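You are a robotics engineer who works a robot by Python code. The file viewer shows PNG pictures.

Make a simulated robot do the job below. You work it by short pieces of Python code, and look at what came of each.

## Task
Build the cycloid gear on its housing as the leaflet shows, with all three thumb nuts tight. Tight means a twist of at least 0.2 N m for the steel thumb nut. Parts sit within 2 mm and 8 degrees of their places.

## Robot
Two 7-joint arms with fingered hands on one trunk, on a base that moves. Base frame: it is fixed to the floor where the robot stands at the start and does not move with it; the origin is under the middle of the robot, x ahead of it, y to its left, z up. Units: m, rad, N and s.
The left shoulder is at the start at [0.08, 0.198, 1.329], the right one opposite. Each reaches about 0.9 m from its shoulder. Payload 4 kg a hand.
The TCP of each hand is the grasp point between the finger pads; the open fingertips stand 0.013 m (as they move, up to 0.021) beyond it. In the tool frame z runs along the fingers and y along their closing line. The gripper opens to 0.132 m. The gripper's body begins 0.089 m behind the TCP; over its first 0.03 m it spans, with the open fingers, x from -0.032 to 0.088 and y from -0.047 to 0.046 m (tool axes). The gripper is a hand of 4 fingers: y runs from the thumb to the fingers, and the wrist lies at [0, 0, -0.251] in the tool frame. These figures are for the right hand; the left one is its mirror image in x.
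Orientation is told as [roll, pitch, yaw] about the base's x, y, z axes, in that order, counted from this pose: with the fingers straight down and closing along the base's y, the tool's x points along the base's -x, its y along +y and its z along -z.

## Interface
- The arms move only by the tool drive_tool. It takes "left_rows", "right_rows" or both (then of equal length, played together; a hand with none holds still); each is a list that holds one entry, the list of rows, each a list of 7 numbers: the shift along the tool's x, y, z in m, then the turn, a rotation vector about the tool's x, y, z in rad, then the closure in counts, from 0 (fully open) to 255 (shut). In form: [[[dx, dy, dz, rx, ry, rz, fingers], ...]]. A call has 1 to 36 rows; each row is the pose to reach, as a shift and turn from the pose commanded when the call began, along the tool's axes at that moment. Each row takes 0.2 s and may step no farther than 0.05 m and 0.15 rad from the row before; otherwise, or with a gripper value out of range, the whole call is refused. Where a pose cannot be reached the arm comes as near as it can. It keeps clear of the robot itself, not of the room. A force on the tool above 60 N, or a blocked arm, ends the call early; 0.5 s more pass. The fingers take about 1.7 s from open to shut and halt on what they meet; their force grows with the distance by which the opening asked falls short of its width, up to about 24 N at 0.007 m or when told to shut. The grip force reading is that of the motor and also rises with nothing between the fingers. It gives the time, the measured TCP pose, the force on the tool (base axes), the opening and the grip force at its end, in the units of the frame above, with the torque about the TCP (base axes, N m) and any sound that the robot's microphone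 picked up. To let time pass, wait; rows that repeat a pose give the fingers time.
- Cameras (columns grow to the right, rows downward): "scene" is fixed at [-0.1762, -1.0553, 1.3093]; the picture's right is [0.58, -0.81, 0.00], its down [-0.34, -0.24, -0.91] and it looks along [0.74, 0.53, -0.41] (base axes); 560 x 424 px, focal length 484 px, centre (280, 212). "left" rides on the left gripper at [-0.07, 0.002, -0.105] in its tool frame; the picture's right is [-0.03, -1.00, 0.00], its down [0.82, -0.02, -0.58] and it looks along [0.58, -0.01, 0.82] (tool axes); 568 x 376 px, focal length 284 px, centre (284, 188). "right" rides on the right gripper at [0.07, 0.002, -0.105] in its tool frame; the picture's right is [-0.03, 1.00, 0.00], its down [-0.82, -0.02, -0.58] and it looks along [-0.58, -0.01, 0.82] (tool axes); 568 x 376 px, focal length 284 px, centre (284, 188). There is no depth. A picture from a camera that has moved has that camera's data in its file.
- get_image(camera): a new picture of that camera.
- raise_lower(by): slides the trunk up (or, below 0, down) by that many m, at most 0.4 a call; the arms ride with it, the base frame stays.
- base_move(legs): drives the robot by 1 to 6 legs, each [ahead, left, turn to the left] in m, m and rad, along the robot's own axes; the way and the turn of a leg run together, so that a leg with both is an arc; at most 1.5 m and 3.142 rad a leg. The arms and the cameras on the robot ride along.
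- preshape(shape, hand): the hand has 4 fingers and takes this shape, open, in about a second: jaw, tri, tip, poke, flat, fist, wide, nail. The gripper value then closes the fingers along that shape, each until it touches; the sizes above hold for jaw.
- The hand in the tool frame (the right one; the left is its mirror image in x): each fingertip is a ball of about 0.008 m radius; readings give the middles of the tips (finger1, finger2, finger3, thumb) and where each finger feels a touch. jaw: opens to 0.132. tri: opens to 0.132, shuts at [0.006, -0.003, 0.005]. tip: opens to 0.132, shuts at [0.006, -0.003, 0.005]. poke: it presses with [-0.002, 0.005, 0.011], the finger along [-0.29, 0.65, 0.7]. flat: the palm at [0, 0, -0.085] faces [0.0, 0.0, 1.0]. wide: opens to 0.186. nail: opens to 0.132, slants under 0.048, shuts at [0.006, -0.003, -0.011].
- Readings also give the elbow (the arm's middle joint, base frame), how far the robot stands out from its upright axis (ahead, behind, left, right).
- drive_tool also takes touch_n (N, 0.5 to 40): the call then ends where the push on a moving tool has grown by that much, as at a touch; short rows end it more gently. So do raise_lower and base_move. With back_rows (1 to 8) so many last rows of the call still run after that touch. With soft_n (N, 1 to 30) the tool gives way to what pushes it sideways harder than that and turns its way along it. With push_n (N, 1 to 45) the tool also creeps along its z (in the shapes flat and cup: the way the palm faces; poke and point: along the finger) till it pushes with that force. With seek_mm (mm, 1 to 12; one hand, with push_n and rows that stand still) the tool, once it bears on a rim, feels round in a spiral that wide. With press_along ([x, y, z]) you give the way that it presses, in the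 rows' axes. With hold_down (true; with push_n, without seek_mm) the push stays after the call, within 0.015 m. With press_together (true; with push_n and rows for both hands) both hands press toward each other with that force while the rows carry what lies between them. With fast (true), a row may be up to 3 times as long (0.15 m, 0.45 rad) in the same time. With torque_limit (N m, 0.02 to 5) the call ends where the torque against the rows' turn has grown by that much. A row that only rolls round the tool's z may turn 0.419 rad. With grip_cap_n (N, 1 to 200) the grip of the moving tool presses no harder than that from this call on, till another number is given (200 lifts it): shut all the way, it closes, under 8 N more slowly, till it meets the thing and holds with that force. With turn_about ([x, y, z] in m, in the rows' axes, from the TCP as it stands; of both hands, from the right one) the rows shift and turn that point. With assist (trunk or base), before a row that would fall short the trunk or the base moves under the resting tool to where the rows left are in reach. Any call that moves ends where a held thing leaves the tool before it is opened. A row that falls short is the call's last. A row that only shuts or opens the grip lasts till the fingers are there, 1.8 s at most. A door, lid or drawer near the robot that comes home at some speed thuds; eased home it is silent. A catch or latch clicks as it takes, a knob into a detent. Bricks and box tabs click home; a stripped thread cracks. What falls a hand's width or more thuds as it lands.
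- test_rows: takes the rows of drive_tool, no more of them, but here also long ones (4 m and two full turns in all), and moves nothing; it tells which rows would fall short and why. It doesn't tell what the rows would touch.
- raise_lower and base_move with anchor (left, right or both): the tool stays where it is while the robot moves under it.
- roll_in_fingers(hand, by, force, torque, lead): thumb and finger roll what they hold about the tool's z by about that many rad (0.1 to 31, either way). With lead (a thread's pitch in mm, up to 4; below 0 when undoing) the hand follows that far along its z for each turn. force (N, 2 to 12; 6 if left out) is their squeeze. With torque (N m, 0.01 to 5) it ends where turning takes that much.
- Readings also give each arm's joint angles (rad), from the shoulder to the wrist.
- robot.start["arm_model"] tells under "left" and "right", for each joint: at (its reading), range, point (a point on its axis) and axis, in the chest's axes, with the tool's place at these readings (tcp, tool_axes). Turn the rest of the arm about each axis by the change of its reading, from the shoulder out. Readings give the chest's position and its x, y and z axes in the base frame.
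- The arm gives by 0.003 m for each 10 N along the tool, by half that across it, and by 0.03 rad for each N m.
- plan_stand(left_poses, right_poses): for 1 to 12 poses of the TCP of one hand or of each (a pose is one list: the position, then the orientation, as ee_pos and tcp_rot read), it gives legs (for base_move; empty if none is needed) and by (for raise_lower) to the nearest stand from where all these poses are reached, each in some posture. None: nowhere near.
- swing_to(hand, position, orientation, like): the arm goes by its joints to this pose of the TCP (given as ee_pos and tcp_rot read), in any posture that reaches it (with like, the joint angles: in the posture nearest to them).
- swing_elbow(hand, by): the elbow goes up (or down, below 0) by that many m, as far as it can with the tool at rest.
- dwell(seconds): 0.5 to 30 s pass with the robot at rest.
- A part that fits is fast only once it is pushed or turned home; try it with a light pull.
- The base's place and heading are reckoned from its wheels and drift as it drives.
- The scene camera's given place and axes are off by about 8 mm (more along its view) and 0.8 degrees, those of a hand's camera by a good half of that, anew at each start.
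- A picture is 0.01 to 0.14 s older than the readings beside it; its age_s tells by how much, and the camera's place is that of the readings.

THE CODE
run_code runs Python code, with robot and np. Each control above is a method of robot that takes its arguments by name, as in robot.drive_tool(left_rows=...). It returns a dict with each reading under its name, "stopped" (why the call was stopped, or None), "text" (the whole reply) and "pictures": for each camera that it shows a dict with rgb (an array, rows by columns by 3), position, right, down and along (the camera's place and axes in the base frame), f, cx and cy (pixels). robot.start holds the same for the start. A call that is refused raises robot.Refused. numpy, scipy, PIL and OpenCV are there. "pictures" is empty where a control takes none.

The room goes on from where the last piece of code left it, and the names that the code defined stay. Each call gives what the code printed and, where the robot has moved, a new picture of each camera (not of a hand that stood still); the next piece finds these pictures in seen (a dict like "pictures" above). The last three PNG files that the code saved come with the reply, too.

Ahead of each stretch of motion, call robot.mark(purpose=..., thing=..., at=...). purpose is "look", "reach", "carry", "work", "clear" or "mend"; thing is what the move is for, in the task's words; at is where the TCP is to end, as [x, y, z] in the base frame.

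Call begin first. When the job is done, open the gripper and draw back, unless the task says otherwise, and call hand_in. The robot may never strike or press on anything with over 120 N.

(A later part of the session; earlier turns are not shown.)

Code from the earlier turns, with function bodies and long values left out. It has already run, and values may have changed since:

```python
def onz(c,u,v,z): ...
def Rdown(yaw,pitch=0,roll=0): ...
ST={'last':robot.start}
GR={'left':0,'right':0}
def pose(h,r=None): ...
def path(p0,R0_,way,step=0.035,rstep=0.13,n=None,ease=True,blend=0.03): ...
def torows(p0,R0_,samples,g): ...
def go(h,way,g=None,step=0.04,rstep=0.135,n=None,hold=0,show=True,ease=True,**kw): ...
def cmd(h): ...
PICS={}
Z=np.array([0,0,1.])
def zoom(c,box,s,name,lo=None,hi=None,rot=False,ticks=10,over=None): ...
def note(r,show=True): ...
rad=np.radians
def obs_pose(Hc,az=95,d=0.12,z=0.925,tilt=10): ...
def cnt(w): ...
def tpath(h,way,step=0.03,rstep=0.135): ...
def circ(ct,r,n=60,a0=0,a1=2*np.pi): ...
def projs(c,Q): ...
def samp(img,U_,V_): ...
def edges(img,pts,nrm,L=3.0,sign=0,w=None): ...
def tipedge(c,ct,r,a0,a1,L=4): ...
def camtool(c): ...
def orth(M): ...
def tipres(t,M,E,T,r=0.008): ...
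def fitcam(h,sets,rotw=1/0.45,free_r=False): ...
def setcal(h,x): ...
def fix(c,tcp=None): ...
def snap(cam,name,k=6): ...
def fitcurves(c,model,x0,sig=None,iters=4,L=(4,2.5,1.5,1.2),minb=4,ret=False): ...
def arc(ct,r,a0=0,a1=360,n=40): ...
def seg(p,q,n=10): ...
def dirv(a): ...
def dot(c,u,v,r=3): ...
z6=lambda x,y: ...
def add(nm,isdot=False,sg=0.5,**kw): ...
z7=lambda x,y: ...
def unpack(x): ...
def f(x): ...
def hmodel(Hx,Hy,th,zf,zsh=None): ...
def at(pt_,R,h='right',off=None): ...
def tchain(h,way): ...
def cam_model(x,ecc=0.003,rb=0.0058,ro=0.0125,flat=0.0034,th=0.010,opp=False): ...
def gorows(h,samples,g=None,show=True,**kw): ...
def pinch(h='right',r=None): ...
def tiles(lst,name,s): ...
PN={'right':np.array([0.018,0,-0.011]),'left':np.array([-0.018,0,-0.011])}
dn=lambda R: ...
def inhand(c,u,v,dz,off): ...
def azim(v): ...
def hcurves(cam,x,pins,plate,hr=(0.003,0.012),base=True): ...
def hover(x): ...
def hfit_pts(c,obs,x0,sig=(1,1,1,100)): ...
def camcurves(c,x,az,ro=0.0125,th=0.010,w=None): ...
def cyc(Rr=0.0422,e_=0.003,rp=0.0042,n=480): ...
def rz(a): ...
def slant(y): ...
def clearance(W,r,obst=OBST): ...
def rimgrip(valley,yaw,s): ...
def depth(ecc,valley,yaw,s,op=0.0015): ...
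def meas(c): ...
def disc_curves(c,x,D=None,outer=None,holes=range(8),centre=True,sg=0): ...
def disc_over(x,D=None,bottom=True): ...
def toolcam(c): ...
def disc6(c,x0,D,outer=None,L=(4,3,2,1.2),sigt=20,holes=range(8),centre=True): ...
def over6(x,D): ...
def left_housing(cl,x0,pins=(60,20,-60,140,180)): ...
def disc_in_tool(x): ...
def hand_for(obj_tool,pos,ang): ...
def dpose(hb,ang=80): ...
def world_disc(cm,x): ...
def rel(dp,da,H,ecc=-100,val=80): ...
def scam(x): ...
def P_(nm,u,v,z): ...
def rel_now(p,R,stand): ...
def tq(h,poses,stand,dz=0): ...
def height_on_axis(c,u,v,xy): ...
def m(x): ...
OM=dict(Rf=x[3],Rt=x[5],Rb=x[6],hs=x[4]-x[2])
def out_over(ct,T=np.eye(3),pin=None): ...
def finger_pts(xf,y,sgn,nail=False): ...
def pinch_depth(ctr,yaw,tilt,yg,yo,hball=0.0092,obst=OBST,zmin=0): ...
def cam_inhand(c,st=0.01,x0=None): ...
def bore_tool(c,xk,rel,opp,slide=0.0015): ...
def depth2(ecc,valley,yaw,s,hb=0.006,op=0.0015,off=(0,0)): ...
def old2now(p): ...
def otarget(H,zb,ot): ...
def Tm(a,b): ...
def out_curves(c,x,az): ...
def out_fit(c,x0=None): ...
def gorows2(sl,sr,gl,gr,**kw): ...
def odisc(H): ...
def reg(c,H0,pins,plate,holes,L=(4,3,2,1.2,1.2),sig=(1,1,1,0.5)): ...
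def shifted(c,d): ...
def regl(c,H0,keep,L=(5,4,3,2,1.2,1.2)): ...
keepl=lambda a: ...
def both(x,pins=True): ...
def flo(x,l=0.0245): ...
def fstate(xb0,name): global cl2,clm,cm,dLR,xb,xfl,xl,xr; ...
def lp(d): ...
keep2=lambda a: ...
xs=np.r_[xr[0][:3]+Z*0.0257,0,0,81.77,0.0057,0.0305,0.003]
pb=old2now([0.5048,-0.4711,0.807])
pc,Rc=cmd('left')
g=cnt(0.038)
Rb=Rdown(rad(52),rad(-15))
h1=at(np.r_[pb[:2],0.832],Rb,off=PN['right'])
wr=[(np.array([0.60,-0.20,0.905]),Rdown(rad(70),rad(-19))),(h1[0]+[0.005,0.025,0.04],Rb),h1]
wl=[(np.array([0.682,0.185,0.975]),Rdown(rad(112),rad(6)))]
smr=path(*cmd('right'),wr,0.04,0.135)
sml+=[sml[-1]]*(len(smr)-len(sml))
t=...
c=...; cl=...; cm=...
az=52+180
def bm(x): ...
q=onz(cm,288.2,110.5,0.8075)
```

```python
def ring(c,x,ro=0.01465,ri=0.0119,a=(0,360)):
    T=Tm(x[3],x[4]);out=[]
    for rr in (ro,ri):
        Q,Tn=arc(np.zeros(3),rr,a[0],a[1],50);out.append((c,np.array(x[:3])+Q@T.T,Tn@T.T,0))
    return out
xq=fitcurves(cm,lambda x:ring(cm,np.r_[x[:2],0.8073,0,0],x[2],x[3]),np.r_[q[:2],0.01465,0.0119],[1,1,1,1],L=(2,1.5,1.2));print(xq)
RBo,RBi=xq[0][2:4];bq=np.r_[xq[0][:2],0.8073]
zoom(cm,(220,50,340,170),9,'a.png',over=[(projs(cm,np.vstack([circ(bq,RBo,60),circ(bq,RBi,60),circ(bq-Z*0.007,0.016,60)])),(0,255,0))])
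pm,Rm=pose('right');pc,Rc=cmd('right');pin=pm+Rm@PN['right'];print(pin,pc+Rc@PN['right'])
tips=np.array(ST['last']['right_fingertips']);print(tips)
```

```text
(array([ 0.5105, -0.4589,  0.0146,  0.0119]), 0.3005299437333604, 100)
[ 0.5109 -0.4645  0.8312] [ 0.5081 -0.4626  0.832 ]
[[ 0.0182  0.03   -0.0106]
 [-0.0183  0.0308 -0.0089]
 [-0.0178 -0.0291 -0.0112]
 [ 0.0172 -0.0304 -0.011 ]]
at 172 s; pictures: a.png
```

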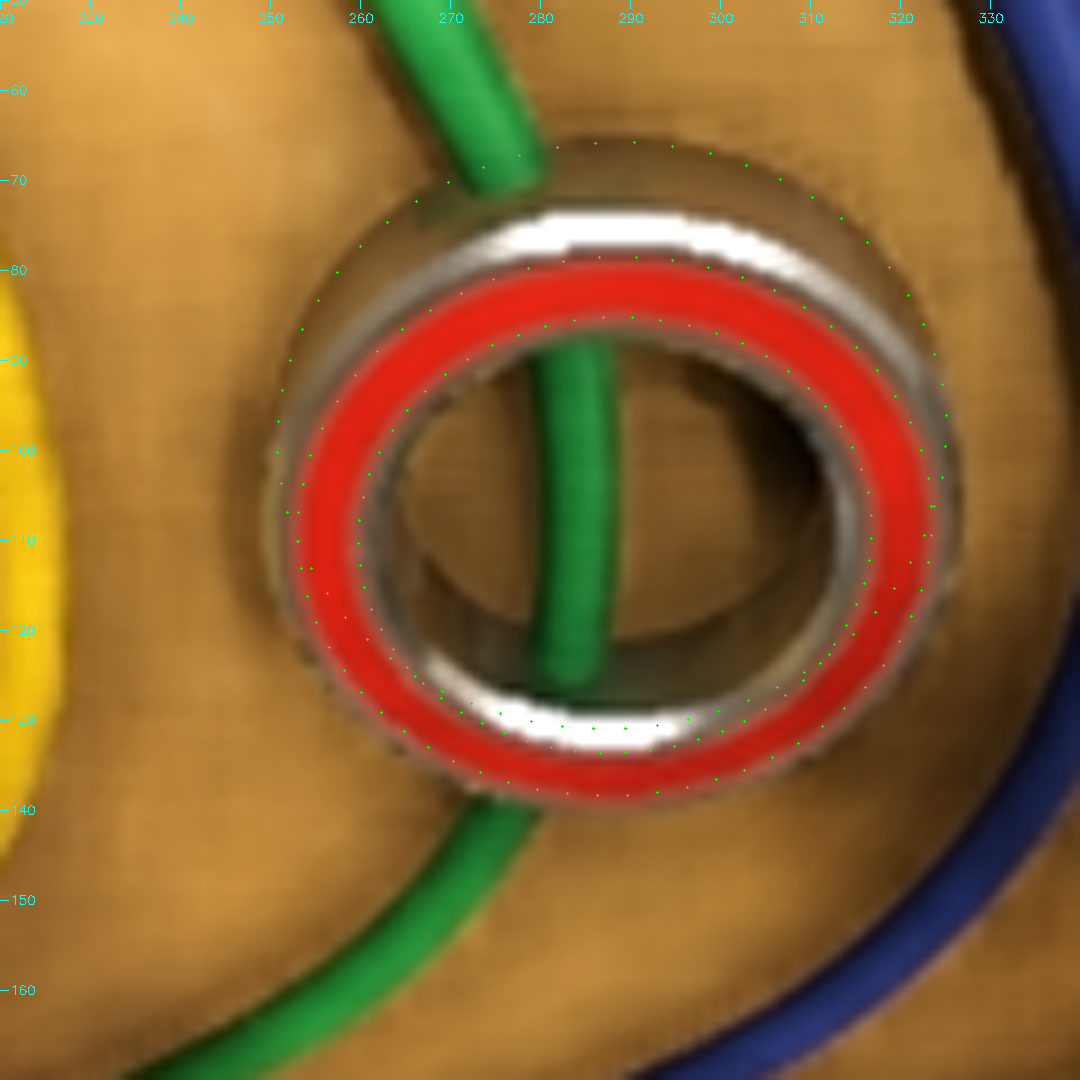

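```python
tx=np.array([0.5092,-0.4582])
zs=[0.825,0.818,0.814]+[0.8125-0.001*k for k in range(10)]
sm=[at(np.r_[tx,z],Rb,off=PN['right']) for z in zs]
r=gorows('right',sm,touch_n=2.5)
c=snap('right','b2');cm=meas(c)
pm,Rm=pose('right');pin=pm+Rm@PN['right']
def ringfit(c,x0,st=0.3,L=(4,3,2,1.2),sz=1): return fitcurves(c,lambda x:ring(c,x,RBo,RBi),x0,[1,1,sz,st,st],L=L,iters=len(L))
zoom(cm,(220,80,340,200),9,'a.png',over=[(projs(cm,np.vstack([circ(bq,RBo,60),circ(bq,RBi,60)])),(0,255,0))])
xq=ringfit(cm,np.r_[bq,0,0],L=(2.5,2,1.2));print(xq,(xq[0][:3]-pin)*1000)
```

```text
t 173.8 stopped stopped in row 8 (right hand): the force on the tool changed by as much as was asked; the commanded pose now lies on the row's line, as far along as the tool got base [0.2204, -0.0119, -0.135]
  left [0.6827 0.1841 0.9758] [0.004 0.1   1.951] F [0.3, 0.3, -0.5] T [0.0, -0.04, -0.01] w 0.0389 g 0.0
  right [ 0.5236 -0.4437  0.8046] [ 0.004 -0.261  0.911] F [-0.6, -0.2, 1.6] T [-0.02, 0.03, -0.02] w 0.0431 g 0.1
  > stopped in row 8 (right hand): the force on the tool changed by as much as was asked; the commanded pose now lies on the row's line, as far along as the tool got
(array([ 0.5103, -0.4594,  0.8082, -0.0863,  0.0151]), 0.2837489880143682, 100) [-0.9143  0.2614 -2.3436]
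at 174 s; pictures: scene, right, a.png
```

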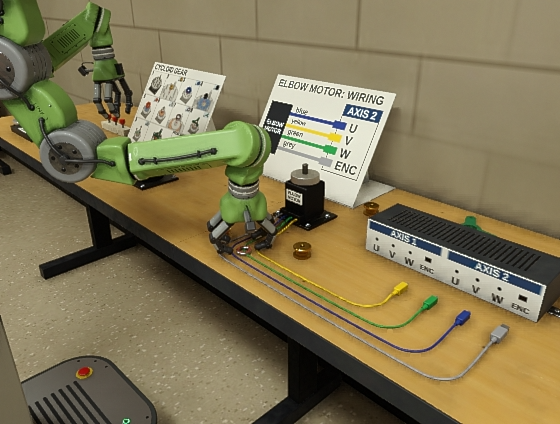

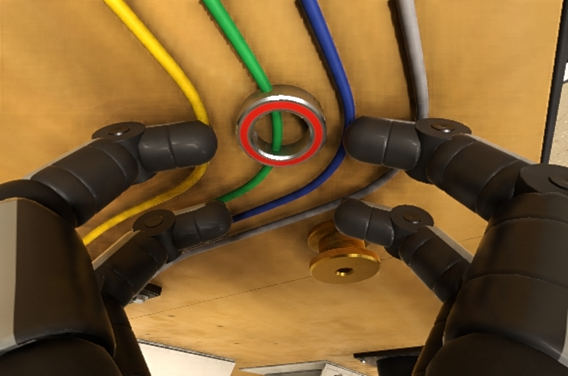

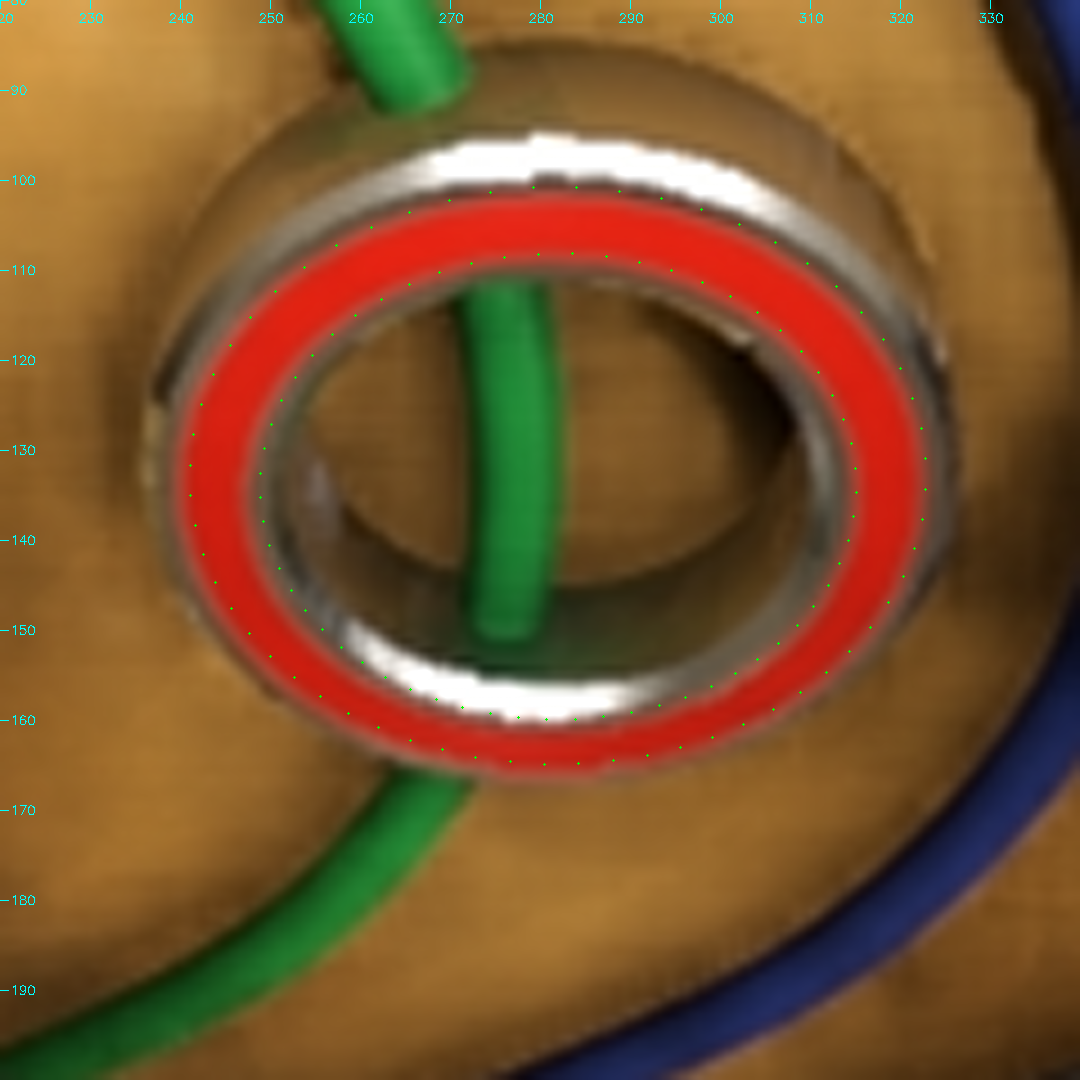

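```python
pc,Rc=cmd('right')
r=gorows('right',[(pc,Rc)]*3,g=[cnt(0.044),255,255],grip_cap_n=5,push_n=3,press_along=dn(Rc))
print(ST['last']['right_fingertips'],ST['last']['right_touch'])
c=snap('right','b3');cm=meas(c)
if ST['last']['right_width']>0.011:
    pc,Rc=cmd('right')
    robot.mark(purpose='carry',thing='bearing',at=[0.676,0.054,0.885])
    r=gorows('right',[(pc+Z*z,Rc) for z in (0.003,0.009,0.017,0.025,0.033)])
    c=snap('right','b4');cm=meas(c)
    print(ST['last']['right_fingertips'])
zoom(cm,(220,80,340,200),9,'a.png')
```

```text
t 175.9 stopped None base [0.2204, -0.0119, -0.135]
  left [0.6826 0.1844 0.9758] [0.004 0.1   1.951] F [-0.6, 0.7, 0.5] T [-0.02, -0.01, -0.01] w 0.0389 g 0.1
  right [ 0.5232 -0.442   0.8024] [ 0.005 -0.259  0.91 ] F [-0.5, -0.8, 3.0] T [-0.08, 0.04, 0.0] w 0.0152 g 4.9
[[0.0176, 0.0216, -0.0114], [-0.0179, 0.0063, -0.0097], [-0.0181, -0.0072, -0.0097], [0.0179, -0.0253, -0.0113]] [[0.0218, 0.0162, -0.0066], None, None, [0.0221, -0.0179, -0.0048]]
t 177.4 stopped None base [0.2204, -0.0119, -0.135]
  left [0.6826 0.1842 0.9759] [0.004 0.1   1.951] F [0.0, -0.5, -0.4] T [0.0, 0.01, 0.01] w 0.0389 g 0.1
  right [ 0.5224 -0.4429  0.8361] [ 0.004 -0.262  0.912] F [0.3, 0.4, -0.1] T [0.02, -0.01, 0.02] w 0.012 g 2.8
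[[0.0183, 0.021, -0.01], [-0.0179, 0.0063, -0.0114], [-0.0176, -0.0055, -0.0114], [0.0188, -0.0206, -0.0098]]
at 177 s; pictures: scene, right, a.png
```

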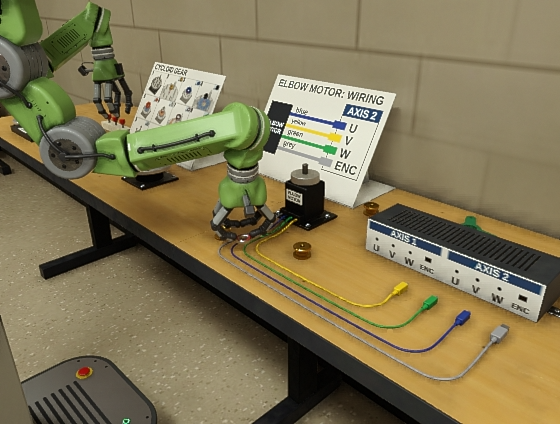

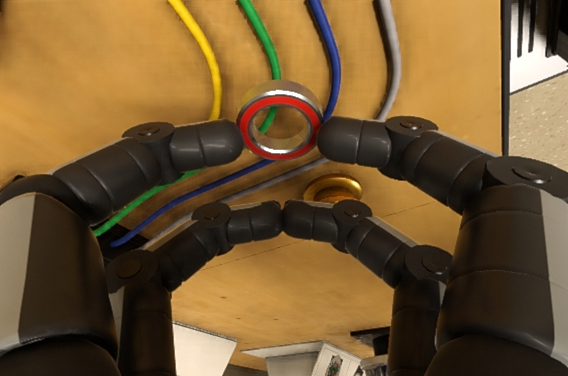

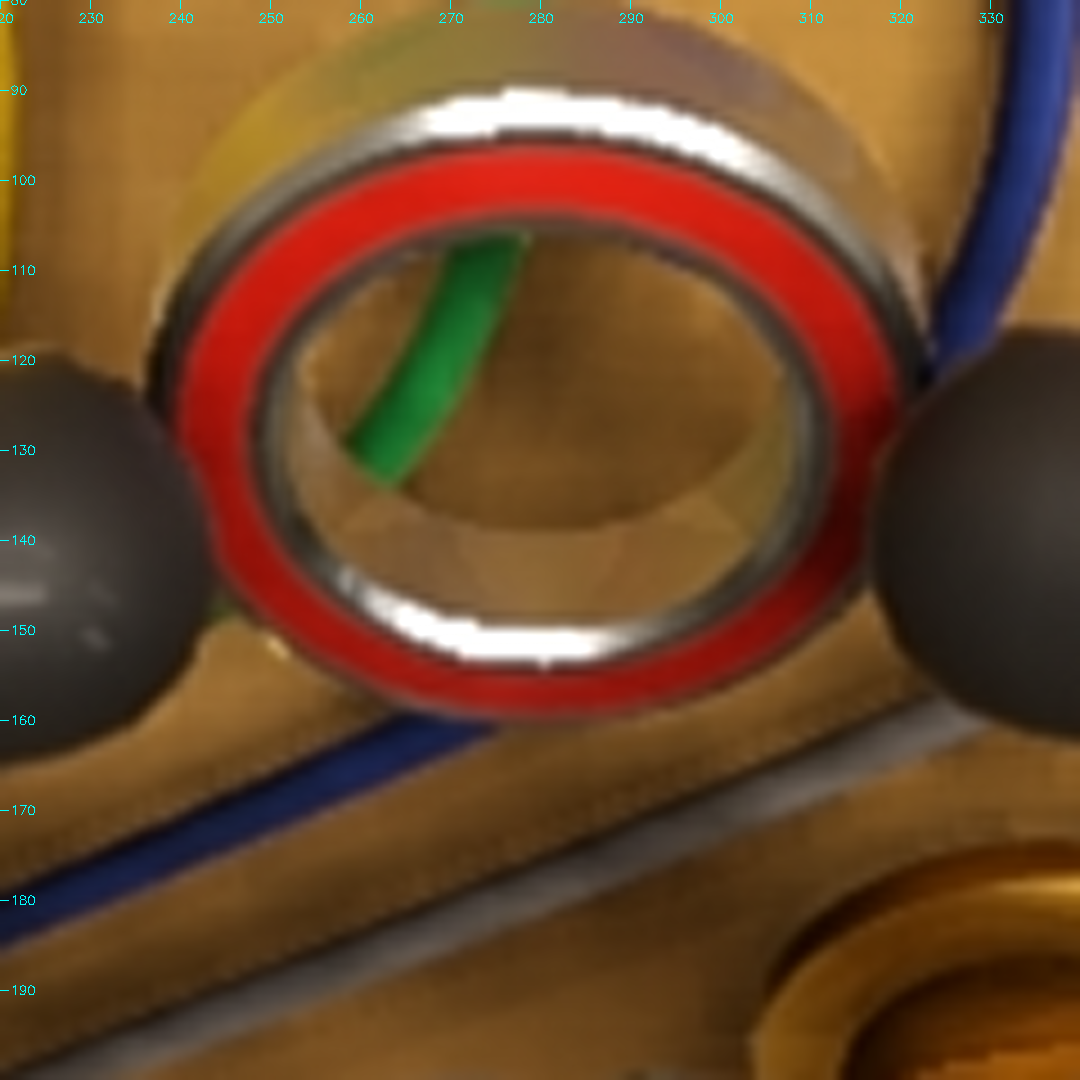

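```python
def binhand(c,u=279.5,v=129.5,a=(0,360)):
    p,R=c['tcp'];pin=p+R@PN['right'];az=azim(R[:,0])
    q=onz(c,u,v,pin[2]-0.003)
    def m(x):
        T=Tm(x[3],x[4]);out=[]
        for rr,a0,a1 in ((RBo,az-85,az+85),(RBo,az+125,az+235),(RBi,0,360)):
            Q,Tn=arc(np.zeros(3),rr,a0,a1,40);out.append((c,np.array(x[:3])+Q@T.T,Tn@T.T,0))
        return out
    x=fitcurves(c,m,np.r_[q,0,0],[1,1,1,20,20],L=(3,2.5,2,1.2),iters=4);d=x[0][:3]-pin
    tv=np.r_[x[0][3:5],0]
    print('toward cam, closing, up',np.round(np.array([d@dirv(az),d@dirv(az+90),d[2]])*1000,2),'tilt about closing, about cam axis',round(tv@dirv(az+90),2),round(tv@dirv(az),2),x[1:]);return x[0]
xb3=binhand(meas(PICS['b3']),281,131);xb4=binhand(cm)
def bover(x):
    T=Tm(x[3],x[4]);return x[:3]+np.vstack([circ([0,0,0],RBo,60),circ([0,0,0],RBi,60),circ([0,0,-0.0062],0.016,60),circ([0,0,-0.0062],0.0101,40)])@T.T
zoom(cm,(220,70,340,190),9,'a.png',over=[(projs(cm,bover(xb4)),(0,255,0))])
zoom(PICS['b3'],(220,70,340,190),9,'b.png',over=[(projs(meas(PICS['b3']),bover(xb3)),(0,255,0))])
print(ST['last']['right_touch'])
```

```text
toward cam, closing, up [ 2.35 -0.55 -2.5 ] tilt about closing, about cam axis -5.89 -2.43 (0.8725210713591283, 114)
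toward cam, closing, up [ 0.   -0.46 -6.09] tilt about closing, about cam axis 1.48 0.12 (0.7748225783133507, 120)
[[0.0214, 0.0164, -0.0048], None, None, [0.02, -0.0159, -0.0039]]
at 177 s; pictures: a.png, b.png
```

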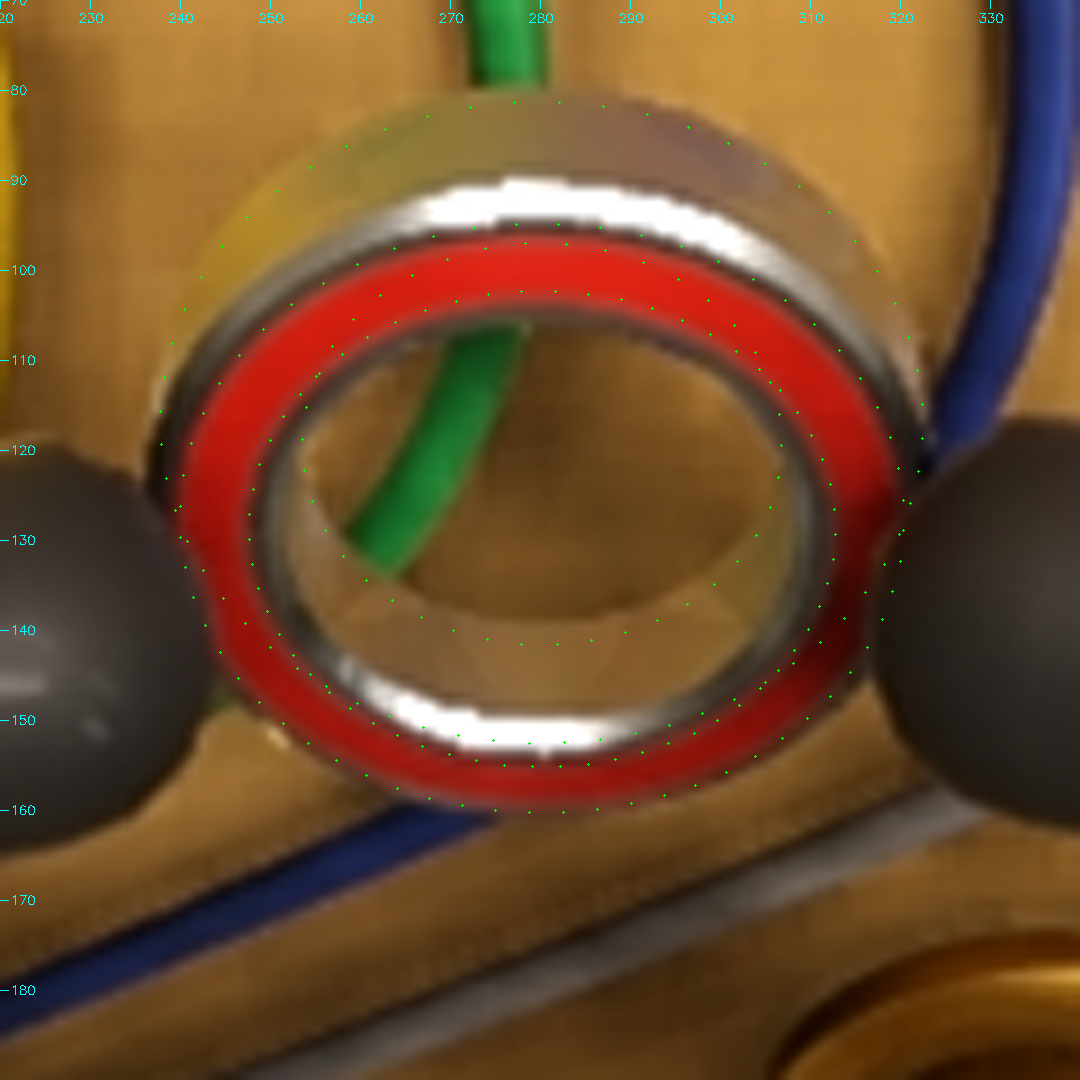

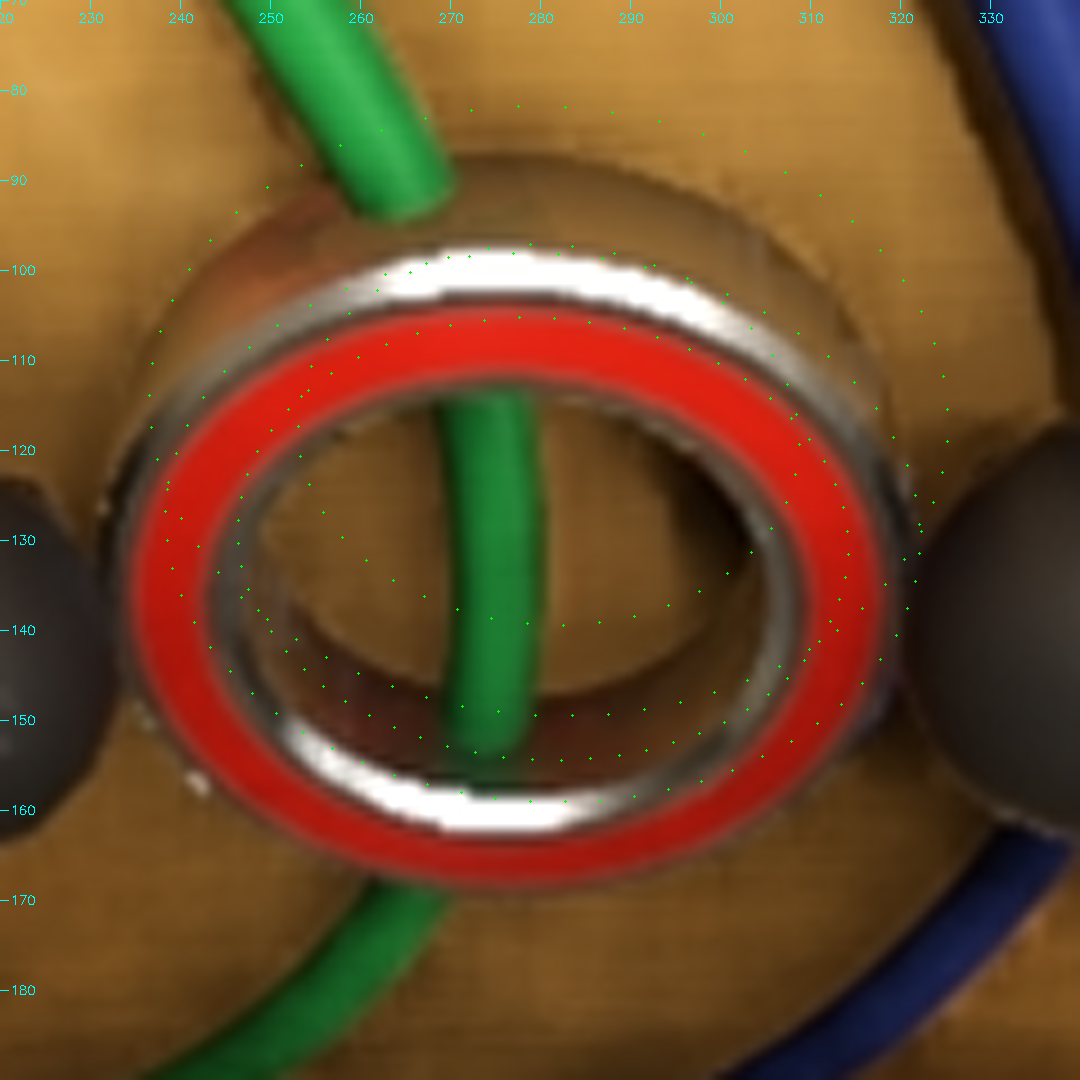

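```python
from scipy import ndimage as ndi
def redfit(c,x0,st=20,skip=True):
    p,R=c['tcp'];az=azim(R[:,0])
    def m(x):
        T=Tm(x[3],x[4]);out=[]
        for rr,a0,a1,s in (((RBo,az-75,az+75,1),(RBo,az+130,az+230,1)) if skip else ((RBo,0,360,1),))+((RBi,0,360,-1),):
            Q,Tn=arc(np.zeros(3),rr,a0,a1,40);out.append((c,np.array(x[:3])+Q@T.T,Tn@T.T,s*SG*np.array([1,-0.6,-0.6])))
        return out
    return fitcurves(c,m,x0,[1,1,1,st,st],L=(6,4,2.5,1.5,1.2),iters=5,minb=5)
for SG in (1,-1): print(SG,redfit(meas(PICS['b1']),np.r_[bq,0,0],skip=False))
```

```text
1 (array([ 0.5103, -0.4591,  0.8078, -0.2268,  0.0771]), 0.2609765492231427, 80)
-1 (array([ 0.5186, -0.4482,  0.7886, -1.7333,  2.4864]), 0.28275463150328994, 67)
at 177 s; pictures: none, as the robot has not moved
```

```python
SG=1
def binhand(c,x0=None,u=279.5,v=129.5):
    p,R=c['tcp'];pin=p+R@PN['right'];az=azim(R[:,0])
    x=redfit(c,np.r_[onz(c,u,v,pin[2]-0.004),0,0] if x0 is None else x0);d=x[0][:3]-pin
    tv=np.r_[x[0][3:5],0]
    print('toward cam, closing, up',np.round(np.array([d@dirv(az),d@dirv(az+90),d[2]])*1000,2),'tilt about closing, about cam axis',round(tv@dirv(az+90),2),round(tv@dirv(az),2),x[1:]);return x[0]
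xb2=binhand(meas(PICS['b2']),u=281,v=136);xb3=binhand(meas(PICS['b3']),u=276,v=138);xb4=binhand(meas(PICS['b4']))
r=note(robot.dwell(seconds=2))
c=snap('right','b5');cm=meas(c);xb5=binhand(cm)
print(ST['last']['right_fingertips'],ST['last']['right_touch'])
zoom(cm,(220,70,340,190),9,'a.png',over=[(projs(cm,bover(xb5)),(0,255,0))])
```

```text
toward cam, closing, up [ 0.42 -0.86 -2.14] tilt about closing, about cam axis -0.67 0.3 (0.21972456093882697, 120)
toward cam, closing, up [ 0.03  0.88 -1.31] tilt about closing, about cam axis -0.65 0.07 (0.1792704286898295, 120)
toward cam, closing, up [-0.16 -0.38 -6.19] tilt about closing, about cam axis -1.27 -0.12 (0.1965253418445098, 120)
t 179.4 stopped None base [0.2204, -0.0119, -0.135]
  left [0.6826 0.1842 0.9759] [0.004 0.1   1.951] F [-0.2, 0.1, 0.0] T [-0.01, 0.0, 0.02] w 0.0389 g 0.1
  right [ 0.5224 -0.4428  0.8359] [ 0.006 -0.262  0.912] F [0.3, 0.3, -0.1] T [-0.02, -0.04, -0.02] w 0.012 g 2.8
toward cam, closing, up [-0.17 -0.4  -6.2 ] tilt about closing, about cam axis -1.27 -0.24 (0.1977850120326876, 120)
[[0.0183, 0.021, -0.01], [-0.0179, 0.0063, -0.0114], [-0.0176, -0.0055, -0.0114], [0.0188, -0.0206, -0.0098]] [[0.0207, 0.016, -0.0036], None, None, [0.0206, -0.0144, -0.0049]]
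at 179 s; pictures: scene, a.png
```

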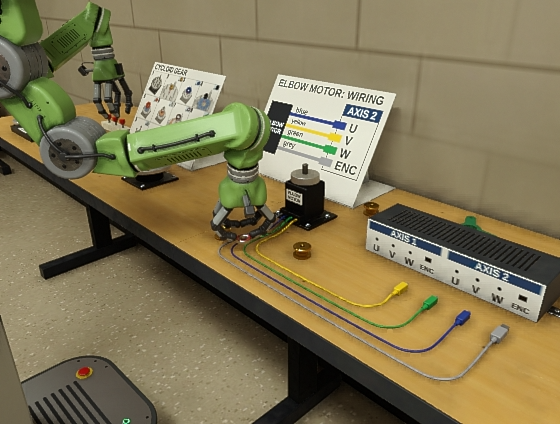

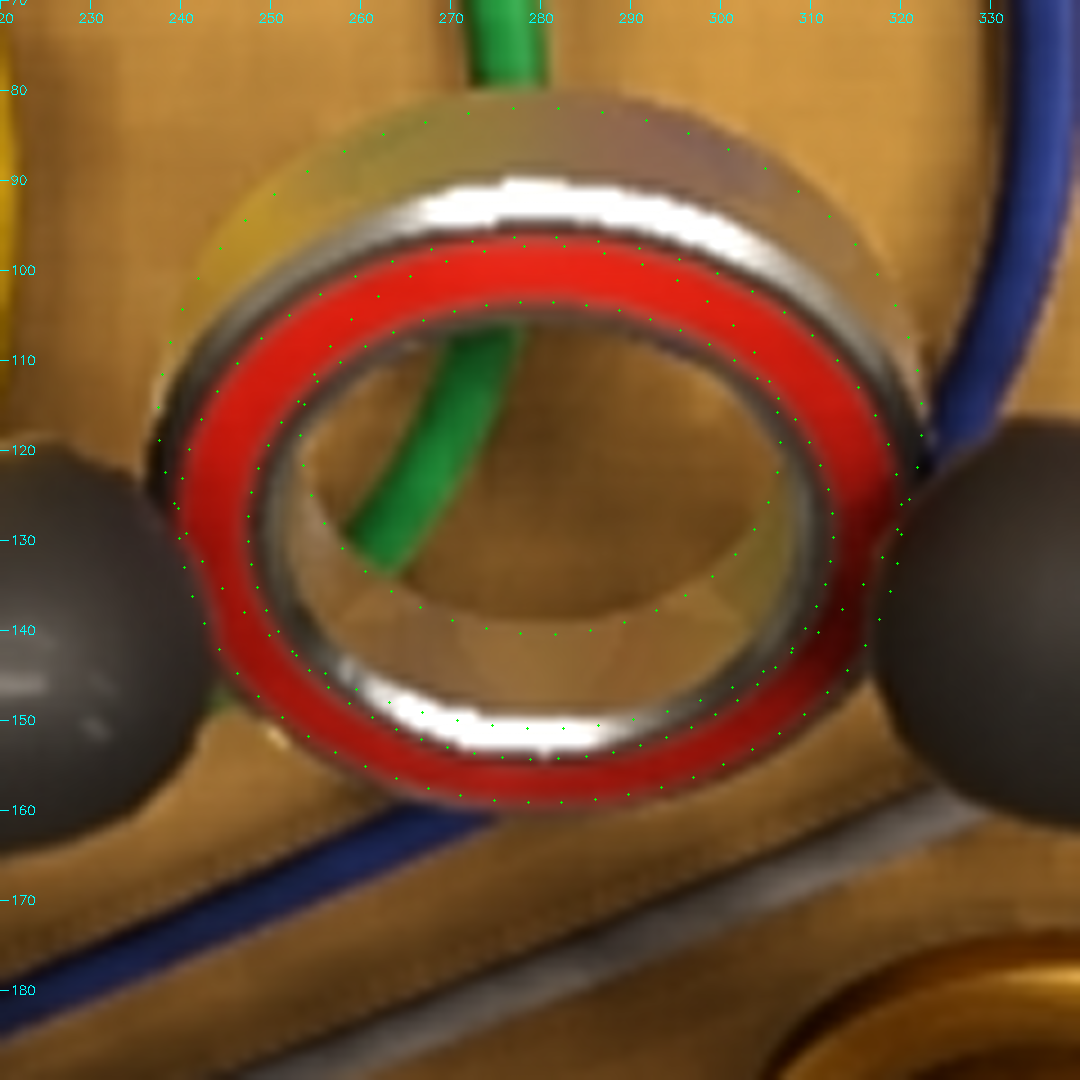

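```python
p,R=cm['tcp'];bt=R.T@(xb5[:3]-p)   # top centre of the bearing in the tool frame
Hn=np.array([0.6635,0.0392,0.8497,1.75])
Rq=Rdown(rad(51.7),rad(-15))
tg=at(Hn[:3]+Z*(0.0558+0.012+0.007),Rq,off=bt);print(tg[0])
pc,Rc=cmd('right')
way=[(pc+[0.008,0.025,0.028],Rc),(np.array([0.625,-0.11,tg[0][2]+0.005]),Rq),(tg[0]+[-0.003,-0.012,0.004],Rq),tg]
print(tpath('right',way,0.026))
r=go('right',way,step=0.026,hold=1)
c=snap('right','b6');cm=meas(c);xb6=binhand(cm)
def top_over(H): return np.vstack([hover(H),out_over(H[:3]+Z*0.0257)])
zoom(cm,(100,0,470,260),3,'a.png',over=[(projs(cm,top_over(Hn)),(255,0,255))])
```

```text
[0.6762 0.0547 0.9247]
(22, 'every row is in reach')
t 184.4 stopped None base [0.2204, -0.0119, -0.135]
  left [0.6825 0.1848 0.9738] [0.004 0.102 1.951] F [0.0, 1.2, 0.8] T [0.01, 0.02, 0.01] w 0.0389 g 0.1
  right [0.6726 0.0548 0.9283] [ 0.001 -0.264  0.904] F [0.2, -0.3, -0.3] T [0.02, 0.02, 0.01] w 0.0106 g 2.7
toward cam, closing, up [-0.55 -0.74 -7.31] tilt about closing, about cam axis -2.15 0.08 (0.3303581344974037, 120)
at 184 s; pictures: scene, right, a.png
```

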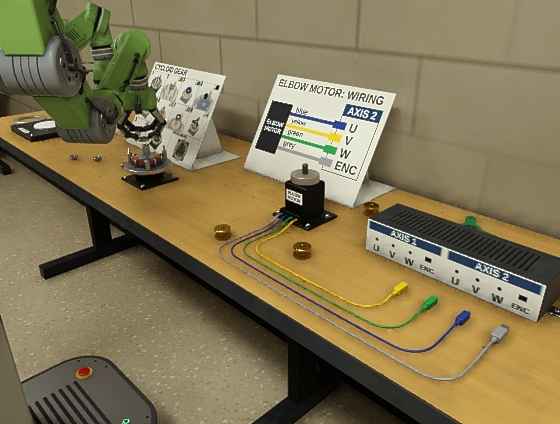

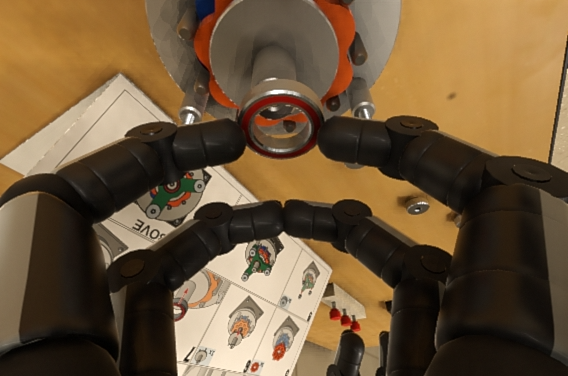

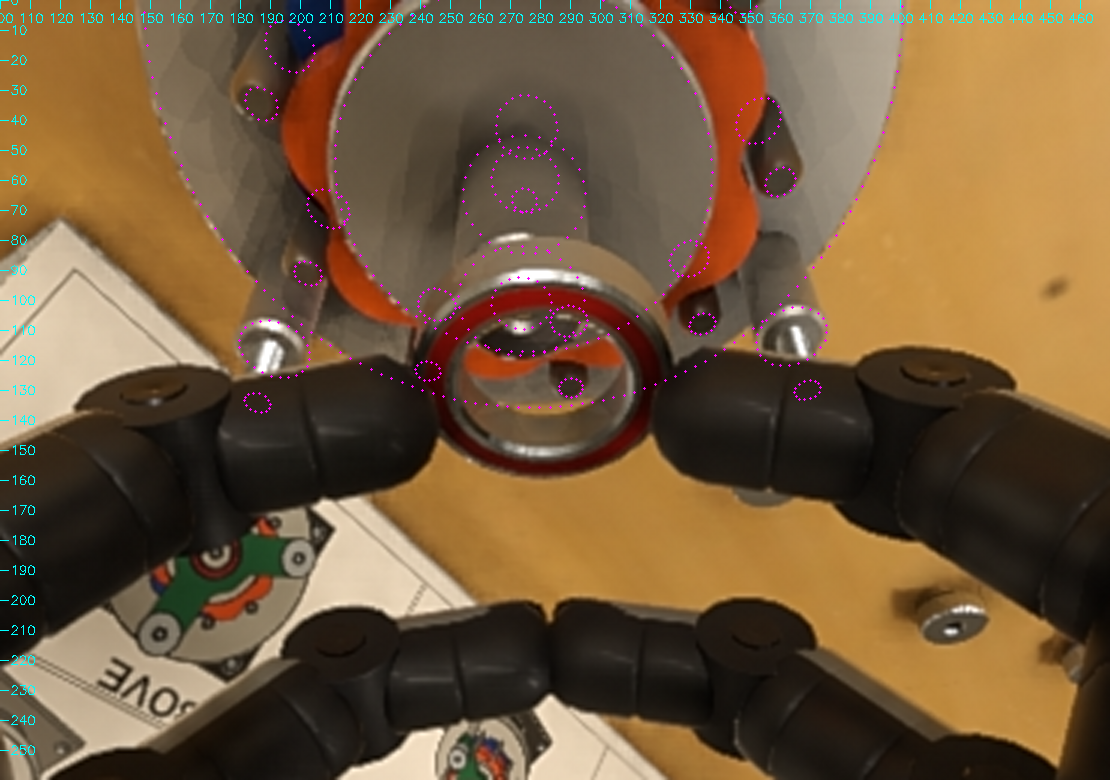

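```python
az=51.7+180
def fm(x):
    ct=np.array(x[:3])+Z*0.0257
    return hcurves(cm,np.r_[x[:3],1.75],[],[(az+45,az+125),(az-125,az-45)],base=False)+[(cm,*arc(ct-Z*0.0006,0.031,az+50,az+135,30),0),(cm,*arc(ct-Z*0.0006,0.031,az-135,az-50,30),0)]
xh=fitcurves(cm,fm,Hn[:3],[1,1,0.002],L=(3,2,1.2));print(xh)
obs=[('pin',-60,186,34.5),('pin',-20,202.3,91),('pin',140,359.5,60.3),('pin',100,334,107.5),('pin',60,290,128.7)]
xp=hfit_pts(cm,obs,Hn);print(xp)
for H in (xh[0],xp[0]):
    T=Tm(*xb6[3:5]);bot=xb6[:3]-T@Z*0.007
    print((H[:3]+Z*0.0558-bot)*1000)
zoom(cm,(225,40,335,165),8,'a.png',over=[(projs(cm,out_over(xp[0][:3]+Z*0.0257)),(255,0,255)),(projs(cm,circ(xp[0][:3]+Z*0.0547,0.01,60)),(255,255,0)),(projs(cm,bover(xb6)),(0,255,0))])
print(cmd('right')[0],pose('right')[0])
```

```text
(array([0.6629, 0.0383, 0.8513]), 0.4745094114039802, 97)
(array([0.6636, 0.0389, 0.8498, 1.9503]), array([ 0.3,  0. , -0.3,  0. ,  0.1, -0.3, -0.3,  0. , -0. ,  0.2]))
[  3.2596  -1.2703 -12.8379]
[  3.9035  -0.6782 -14.3371]
[0.6726 0.0548 0.9283] [0.6726 0.0548 0.9283]
at 184 s; pictures: a.png
```

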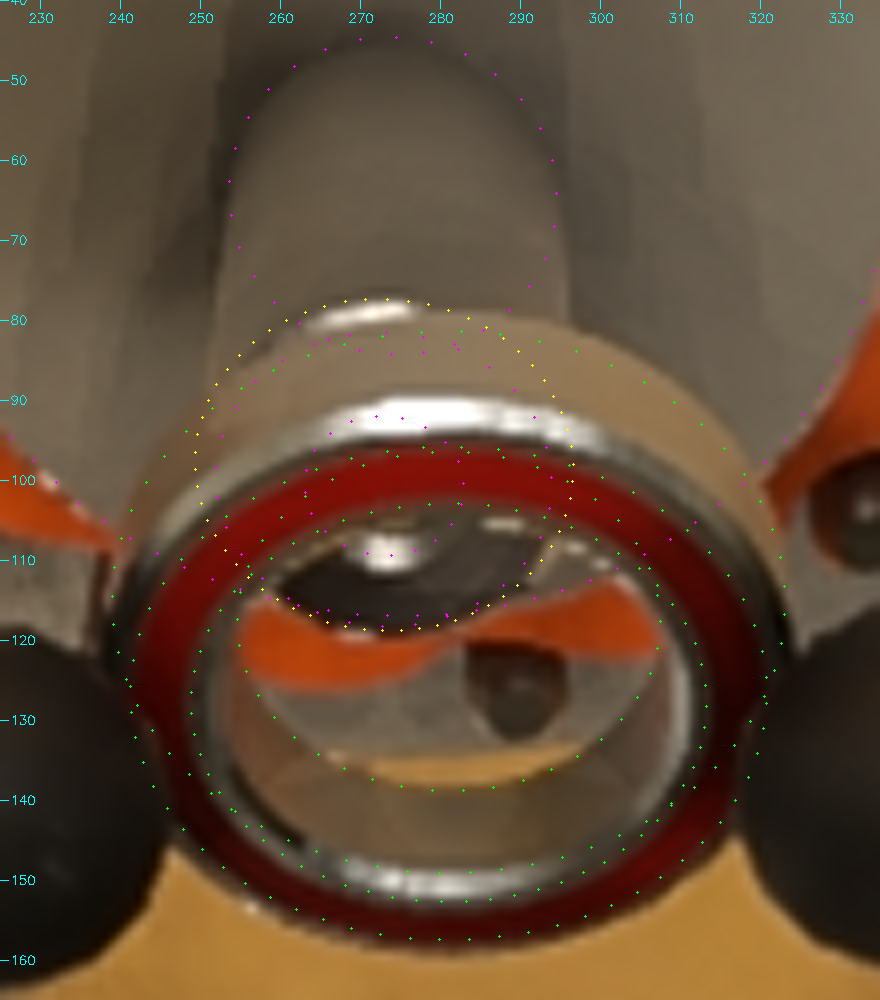

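```python
Hb=xp[0].copy()
pc,Rc=cmd('right');d=np.array([0.0031,-0.0008,-0.011])
r=gorows('right',[(pc+d*[0.7,0.7,0.4],Rc),(pc+d*[1,1,0.8],Rc),(pc+d,Rc)])
c=snap('right','b7');cm=meas(c);xb7=binhand(cm)
T=Tm(*xb7[3:5]);bot=xb7[:3]-T@Z*0.007;print((Hb[:3]+Z*0.0558-bot)*1000)
zoom(cm,(170,0,390,170),5,'b.png',over=[(projs(cm,top_over(Hb)),(255,0,255))])
zoom(cm,(225,40,335,165),8,'a.png',lo=0,hi=170,over=[(projs(cm,out_over(Hb[:3]+Z*0.0257)),(255,0,255)),(projs(cm,circ(Hb[:3]+Z*0.0547,0.01,60)),(255,255,0)),(projs(cm,bover(xb7)),(0,255,0))])
```

```text
t 185.4 stopped None base [0.2204, -0.0119, -0.135]
  left [0.6827 0.185  0.9738] [0.004 0.102 1.951] F [0.2, 0.0, 0.5] T [0.01, -0.01, -0.01] w 0.0389 g 0.1
  right [0.6758 0.0551 0.9156] [ 0.001 -0.264  0.904] F [-0.3, -0.1, -0.3] T [-0.01, 0.02, 0.02] w 0.0106 g 2.7
toward cam, closing, up [-0.54 -0.74 -7.29] tilt about closing, about cam axis -2.14 0.05 (0.3131347833325873, 120)
[ 0.7014 -0.9749 -1.6524]
at 185 s; pictures: scene, right, b.png, a.png
```

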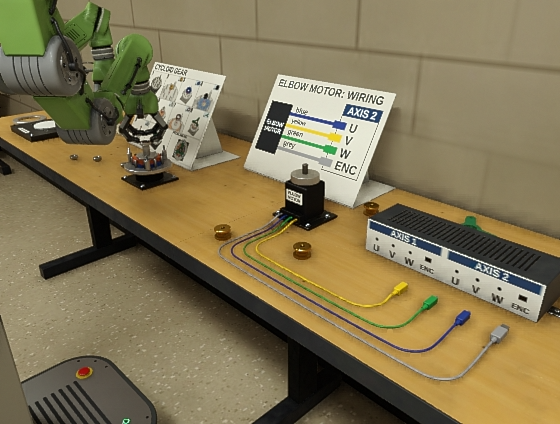

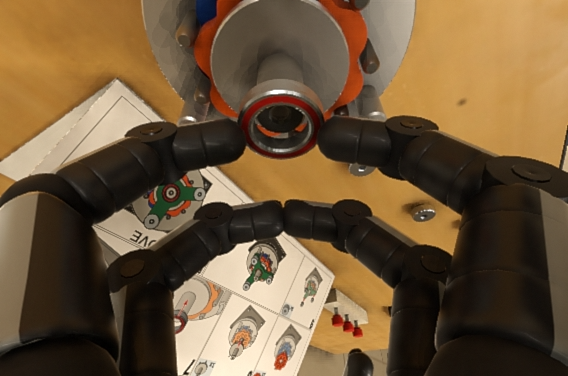

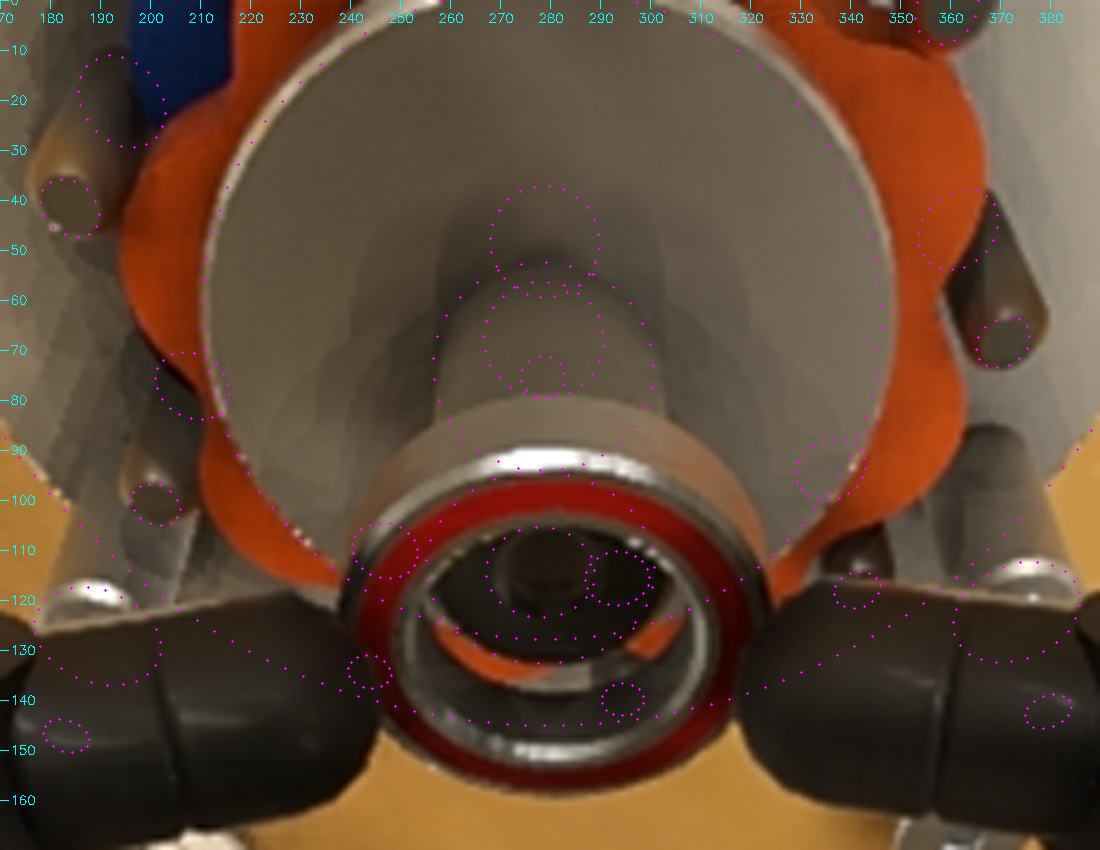

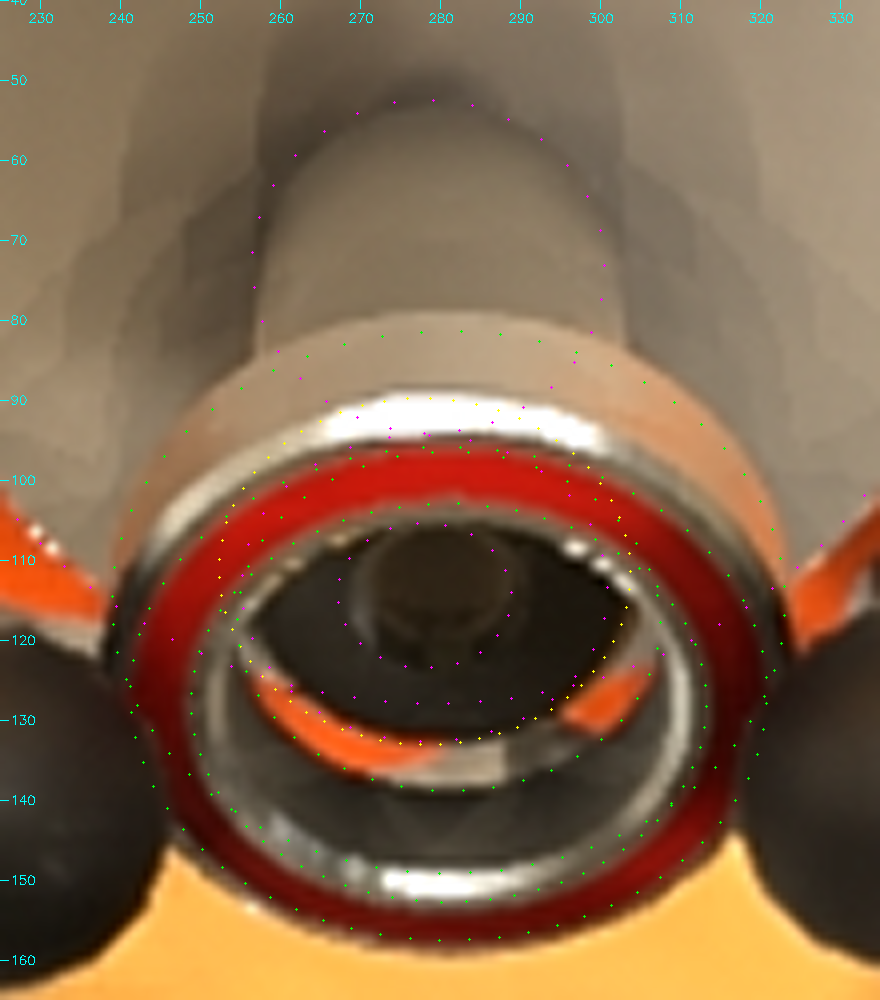

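```python
pc,Rc=cmd('right');d=np.array([0.0005,-0.0006,0])
zs=[0.0005,0.0015,0.0025,0.0035,0.005,0.007,0.010,0.014,0.018,0.022,0.026,0.029,0.0305,0.032,0.033,0.034]
r=gorows('right',[(pc+d-Z*z,Rc) for z in zs],touch_n=3)
c=snap('right','b8');cm=meas(c)
print(ST['last']['right_fingertips'],ST['last']['right_touch'])
xb8=binhand(cm);print((xb8[:3]-Hb[:3])*1000)
zoom(cm,(170,0,390,200),5,'b.png',over=[(projs(cm,top_over(Hb)),(255,0,255)),(projs(cm,bover(xb8)),(0,255,0))])
```

```text
t 187.2 stopped stopped in row 7 (right hand): the held thing left the tool; the commanded pose is now the measured one base [0.2204, -0.0119, -0.135]
  left [0.6826 0.185  0.9738] [0.004 0.102 1.951] F [0.5, -0.2, 0.8] T [0.02, -0.04, -0.02] w 0.0389 g 0.1
  right [0.6768 0.0534 0.9094] [ 0.001 -0.264  0.904] F [-0.6, -0.6, -1.3] T [-0.02, 0.01, -0.01] w 0.0012 g 0.1
  > stopped in row 7 (right hand): the held thing left the tool; the commanded pose is now the measured one
Traceback (most recent call last):
  File "code135", line 6, in <module>
    print(ST['last']['right_fingertips'],ST['last']['right_touch'])
                                         ~~~~~~~~~~^^^^^^^^^^^^^^^
KeyError: 'right_touch'
at 187 s; pictures: scene, right
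```

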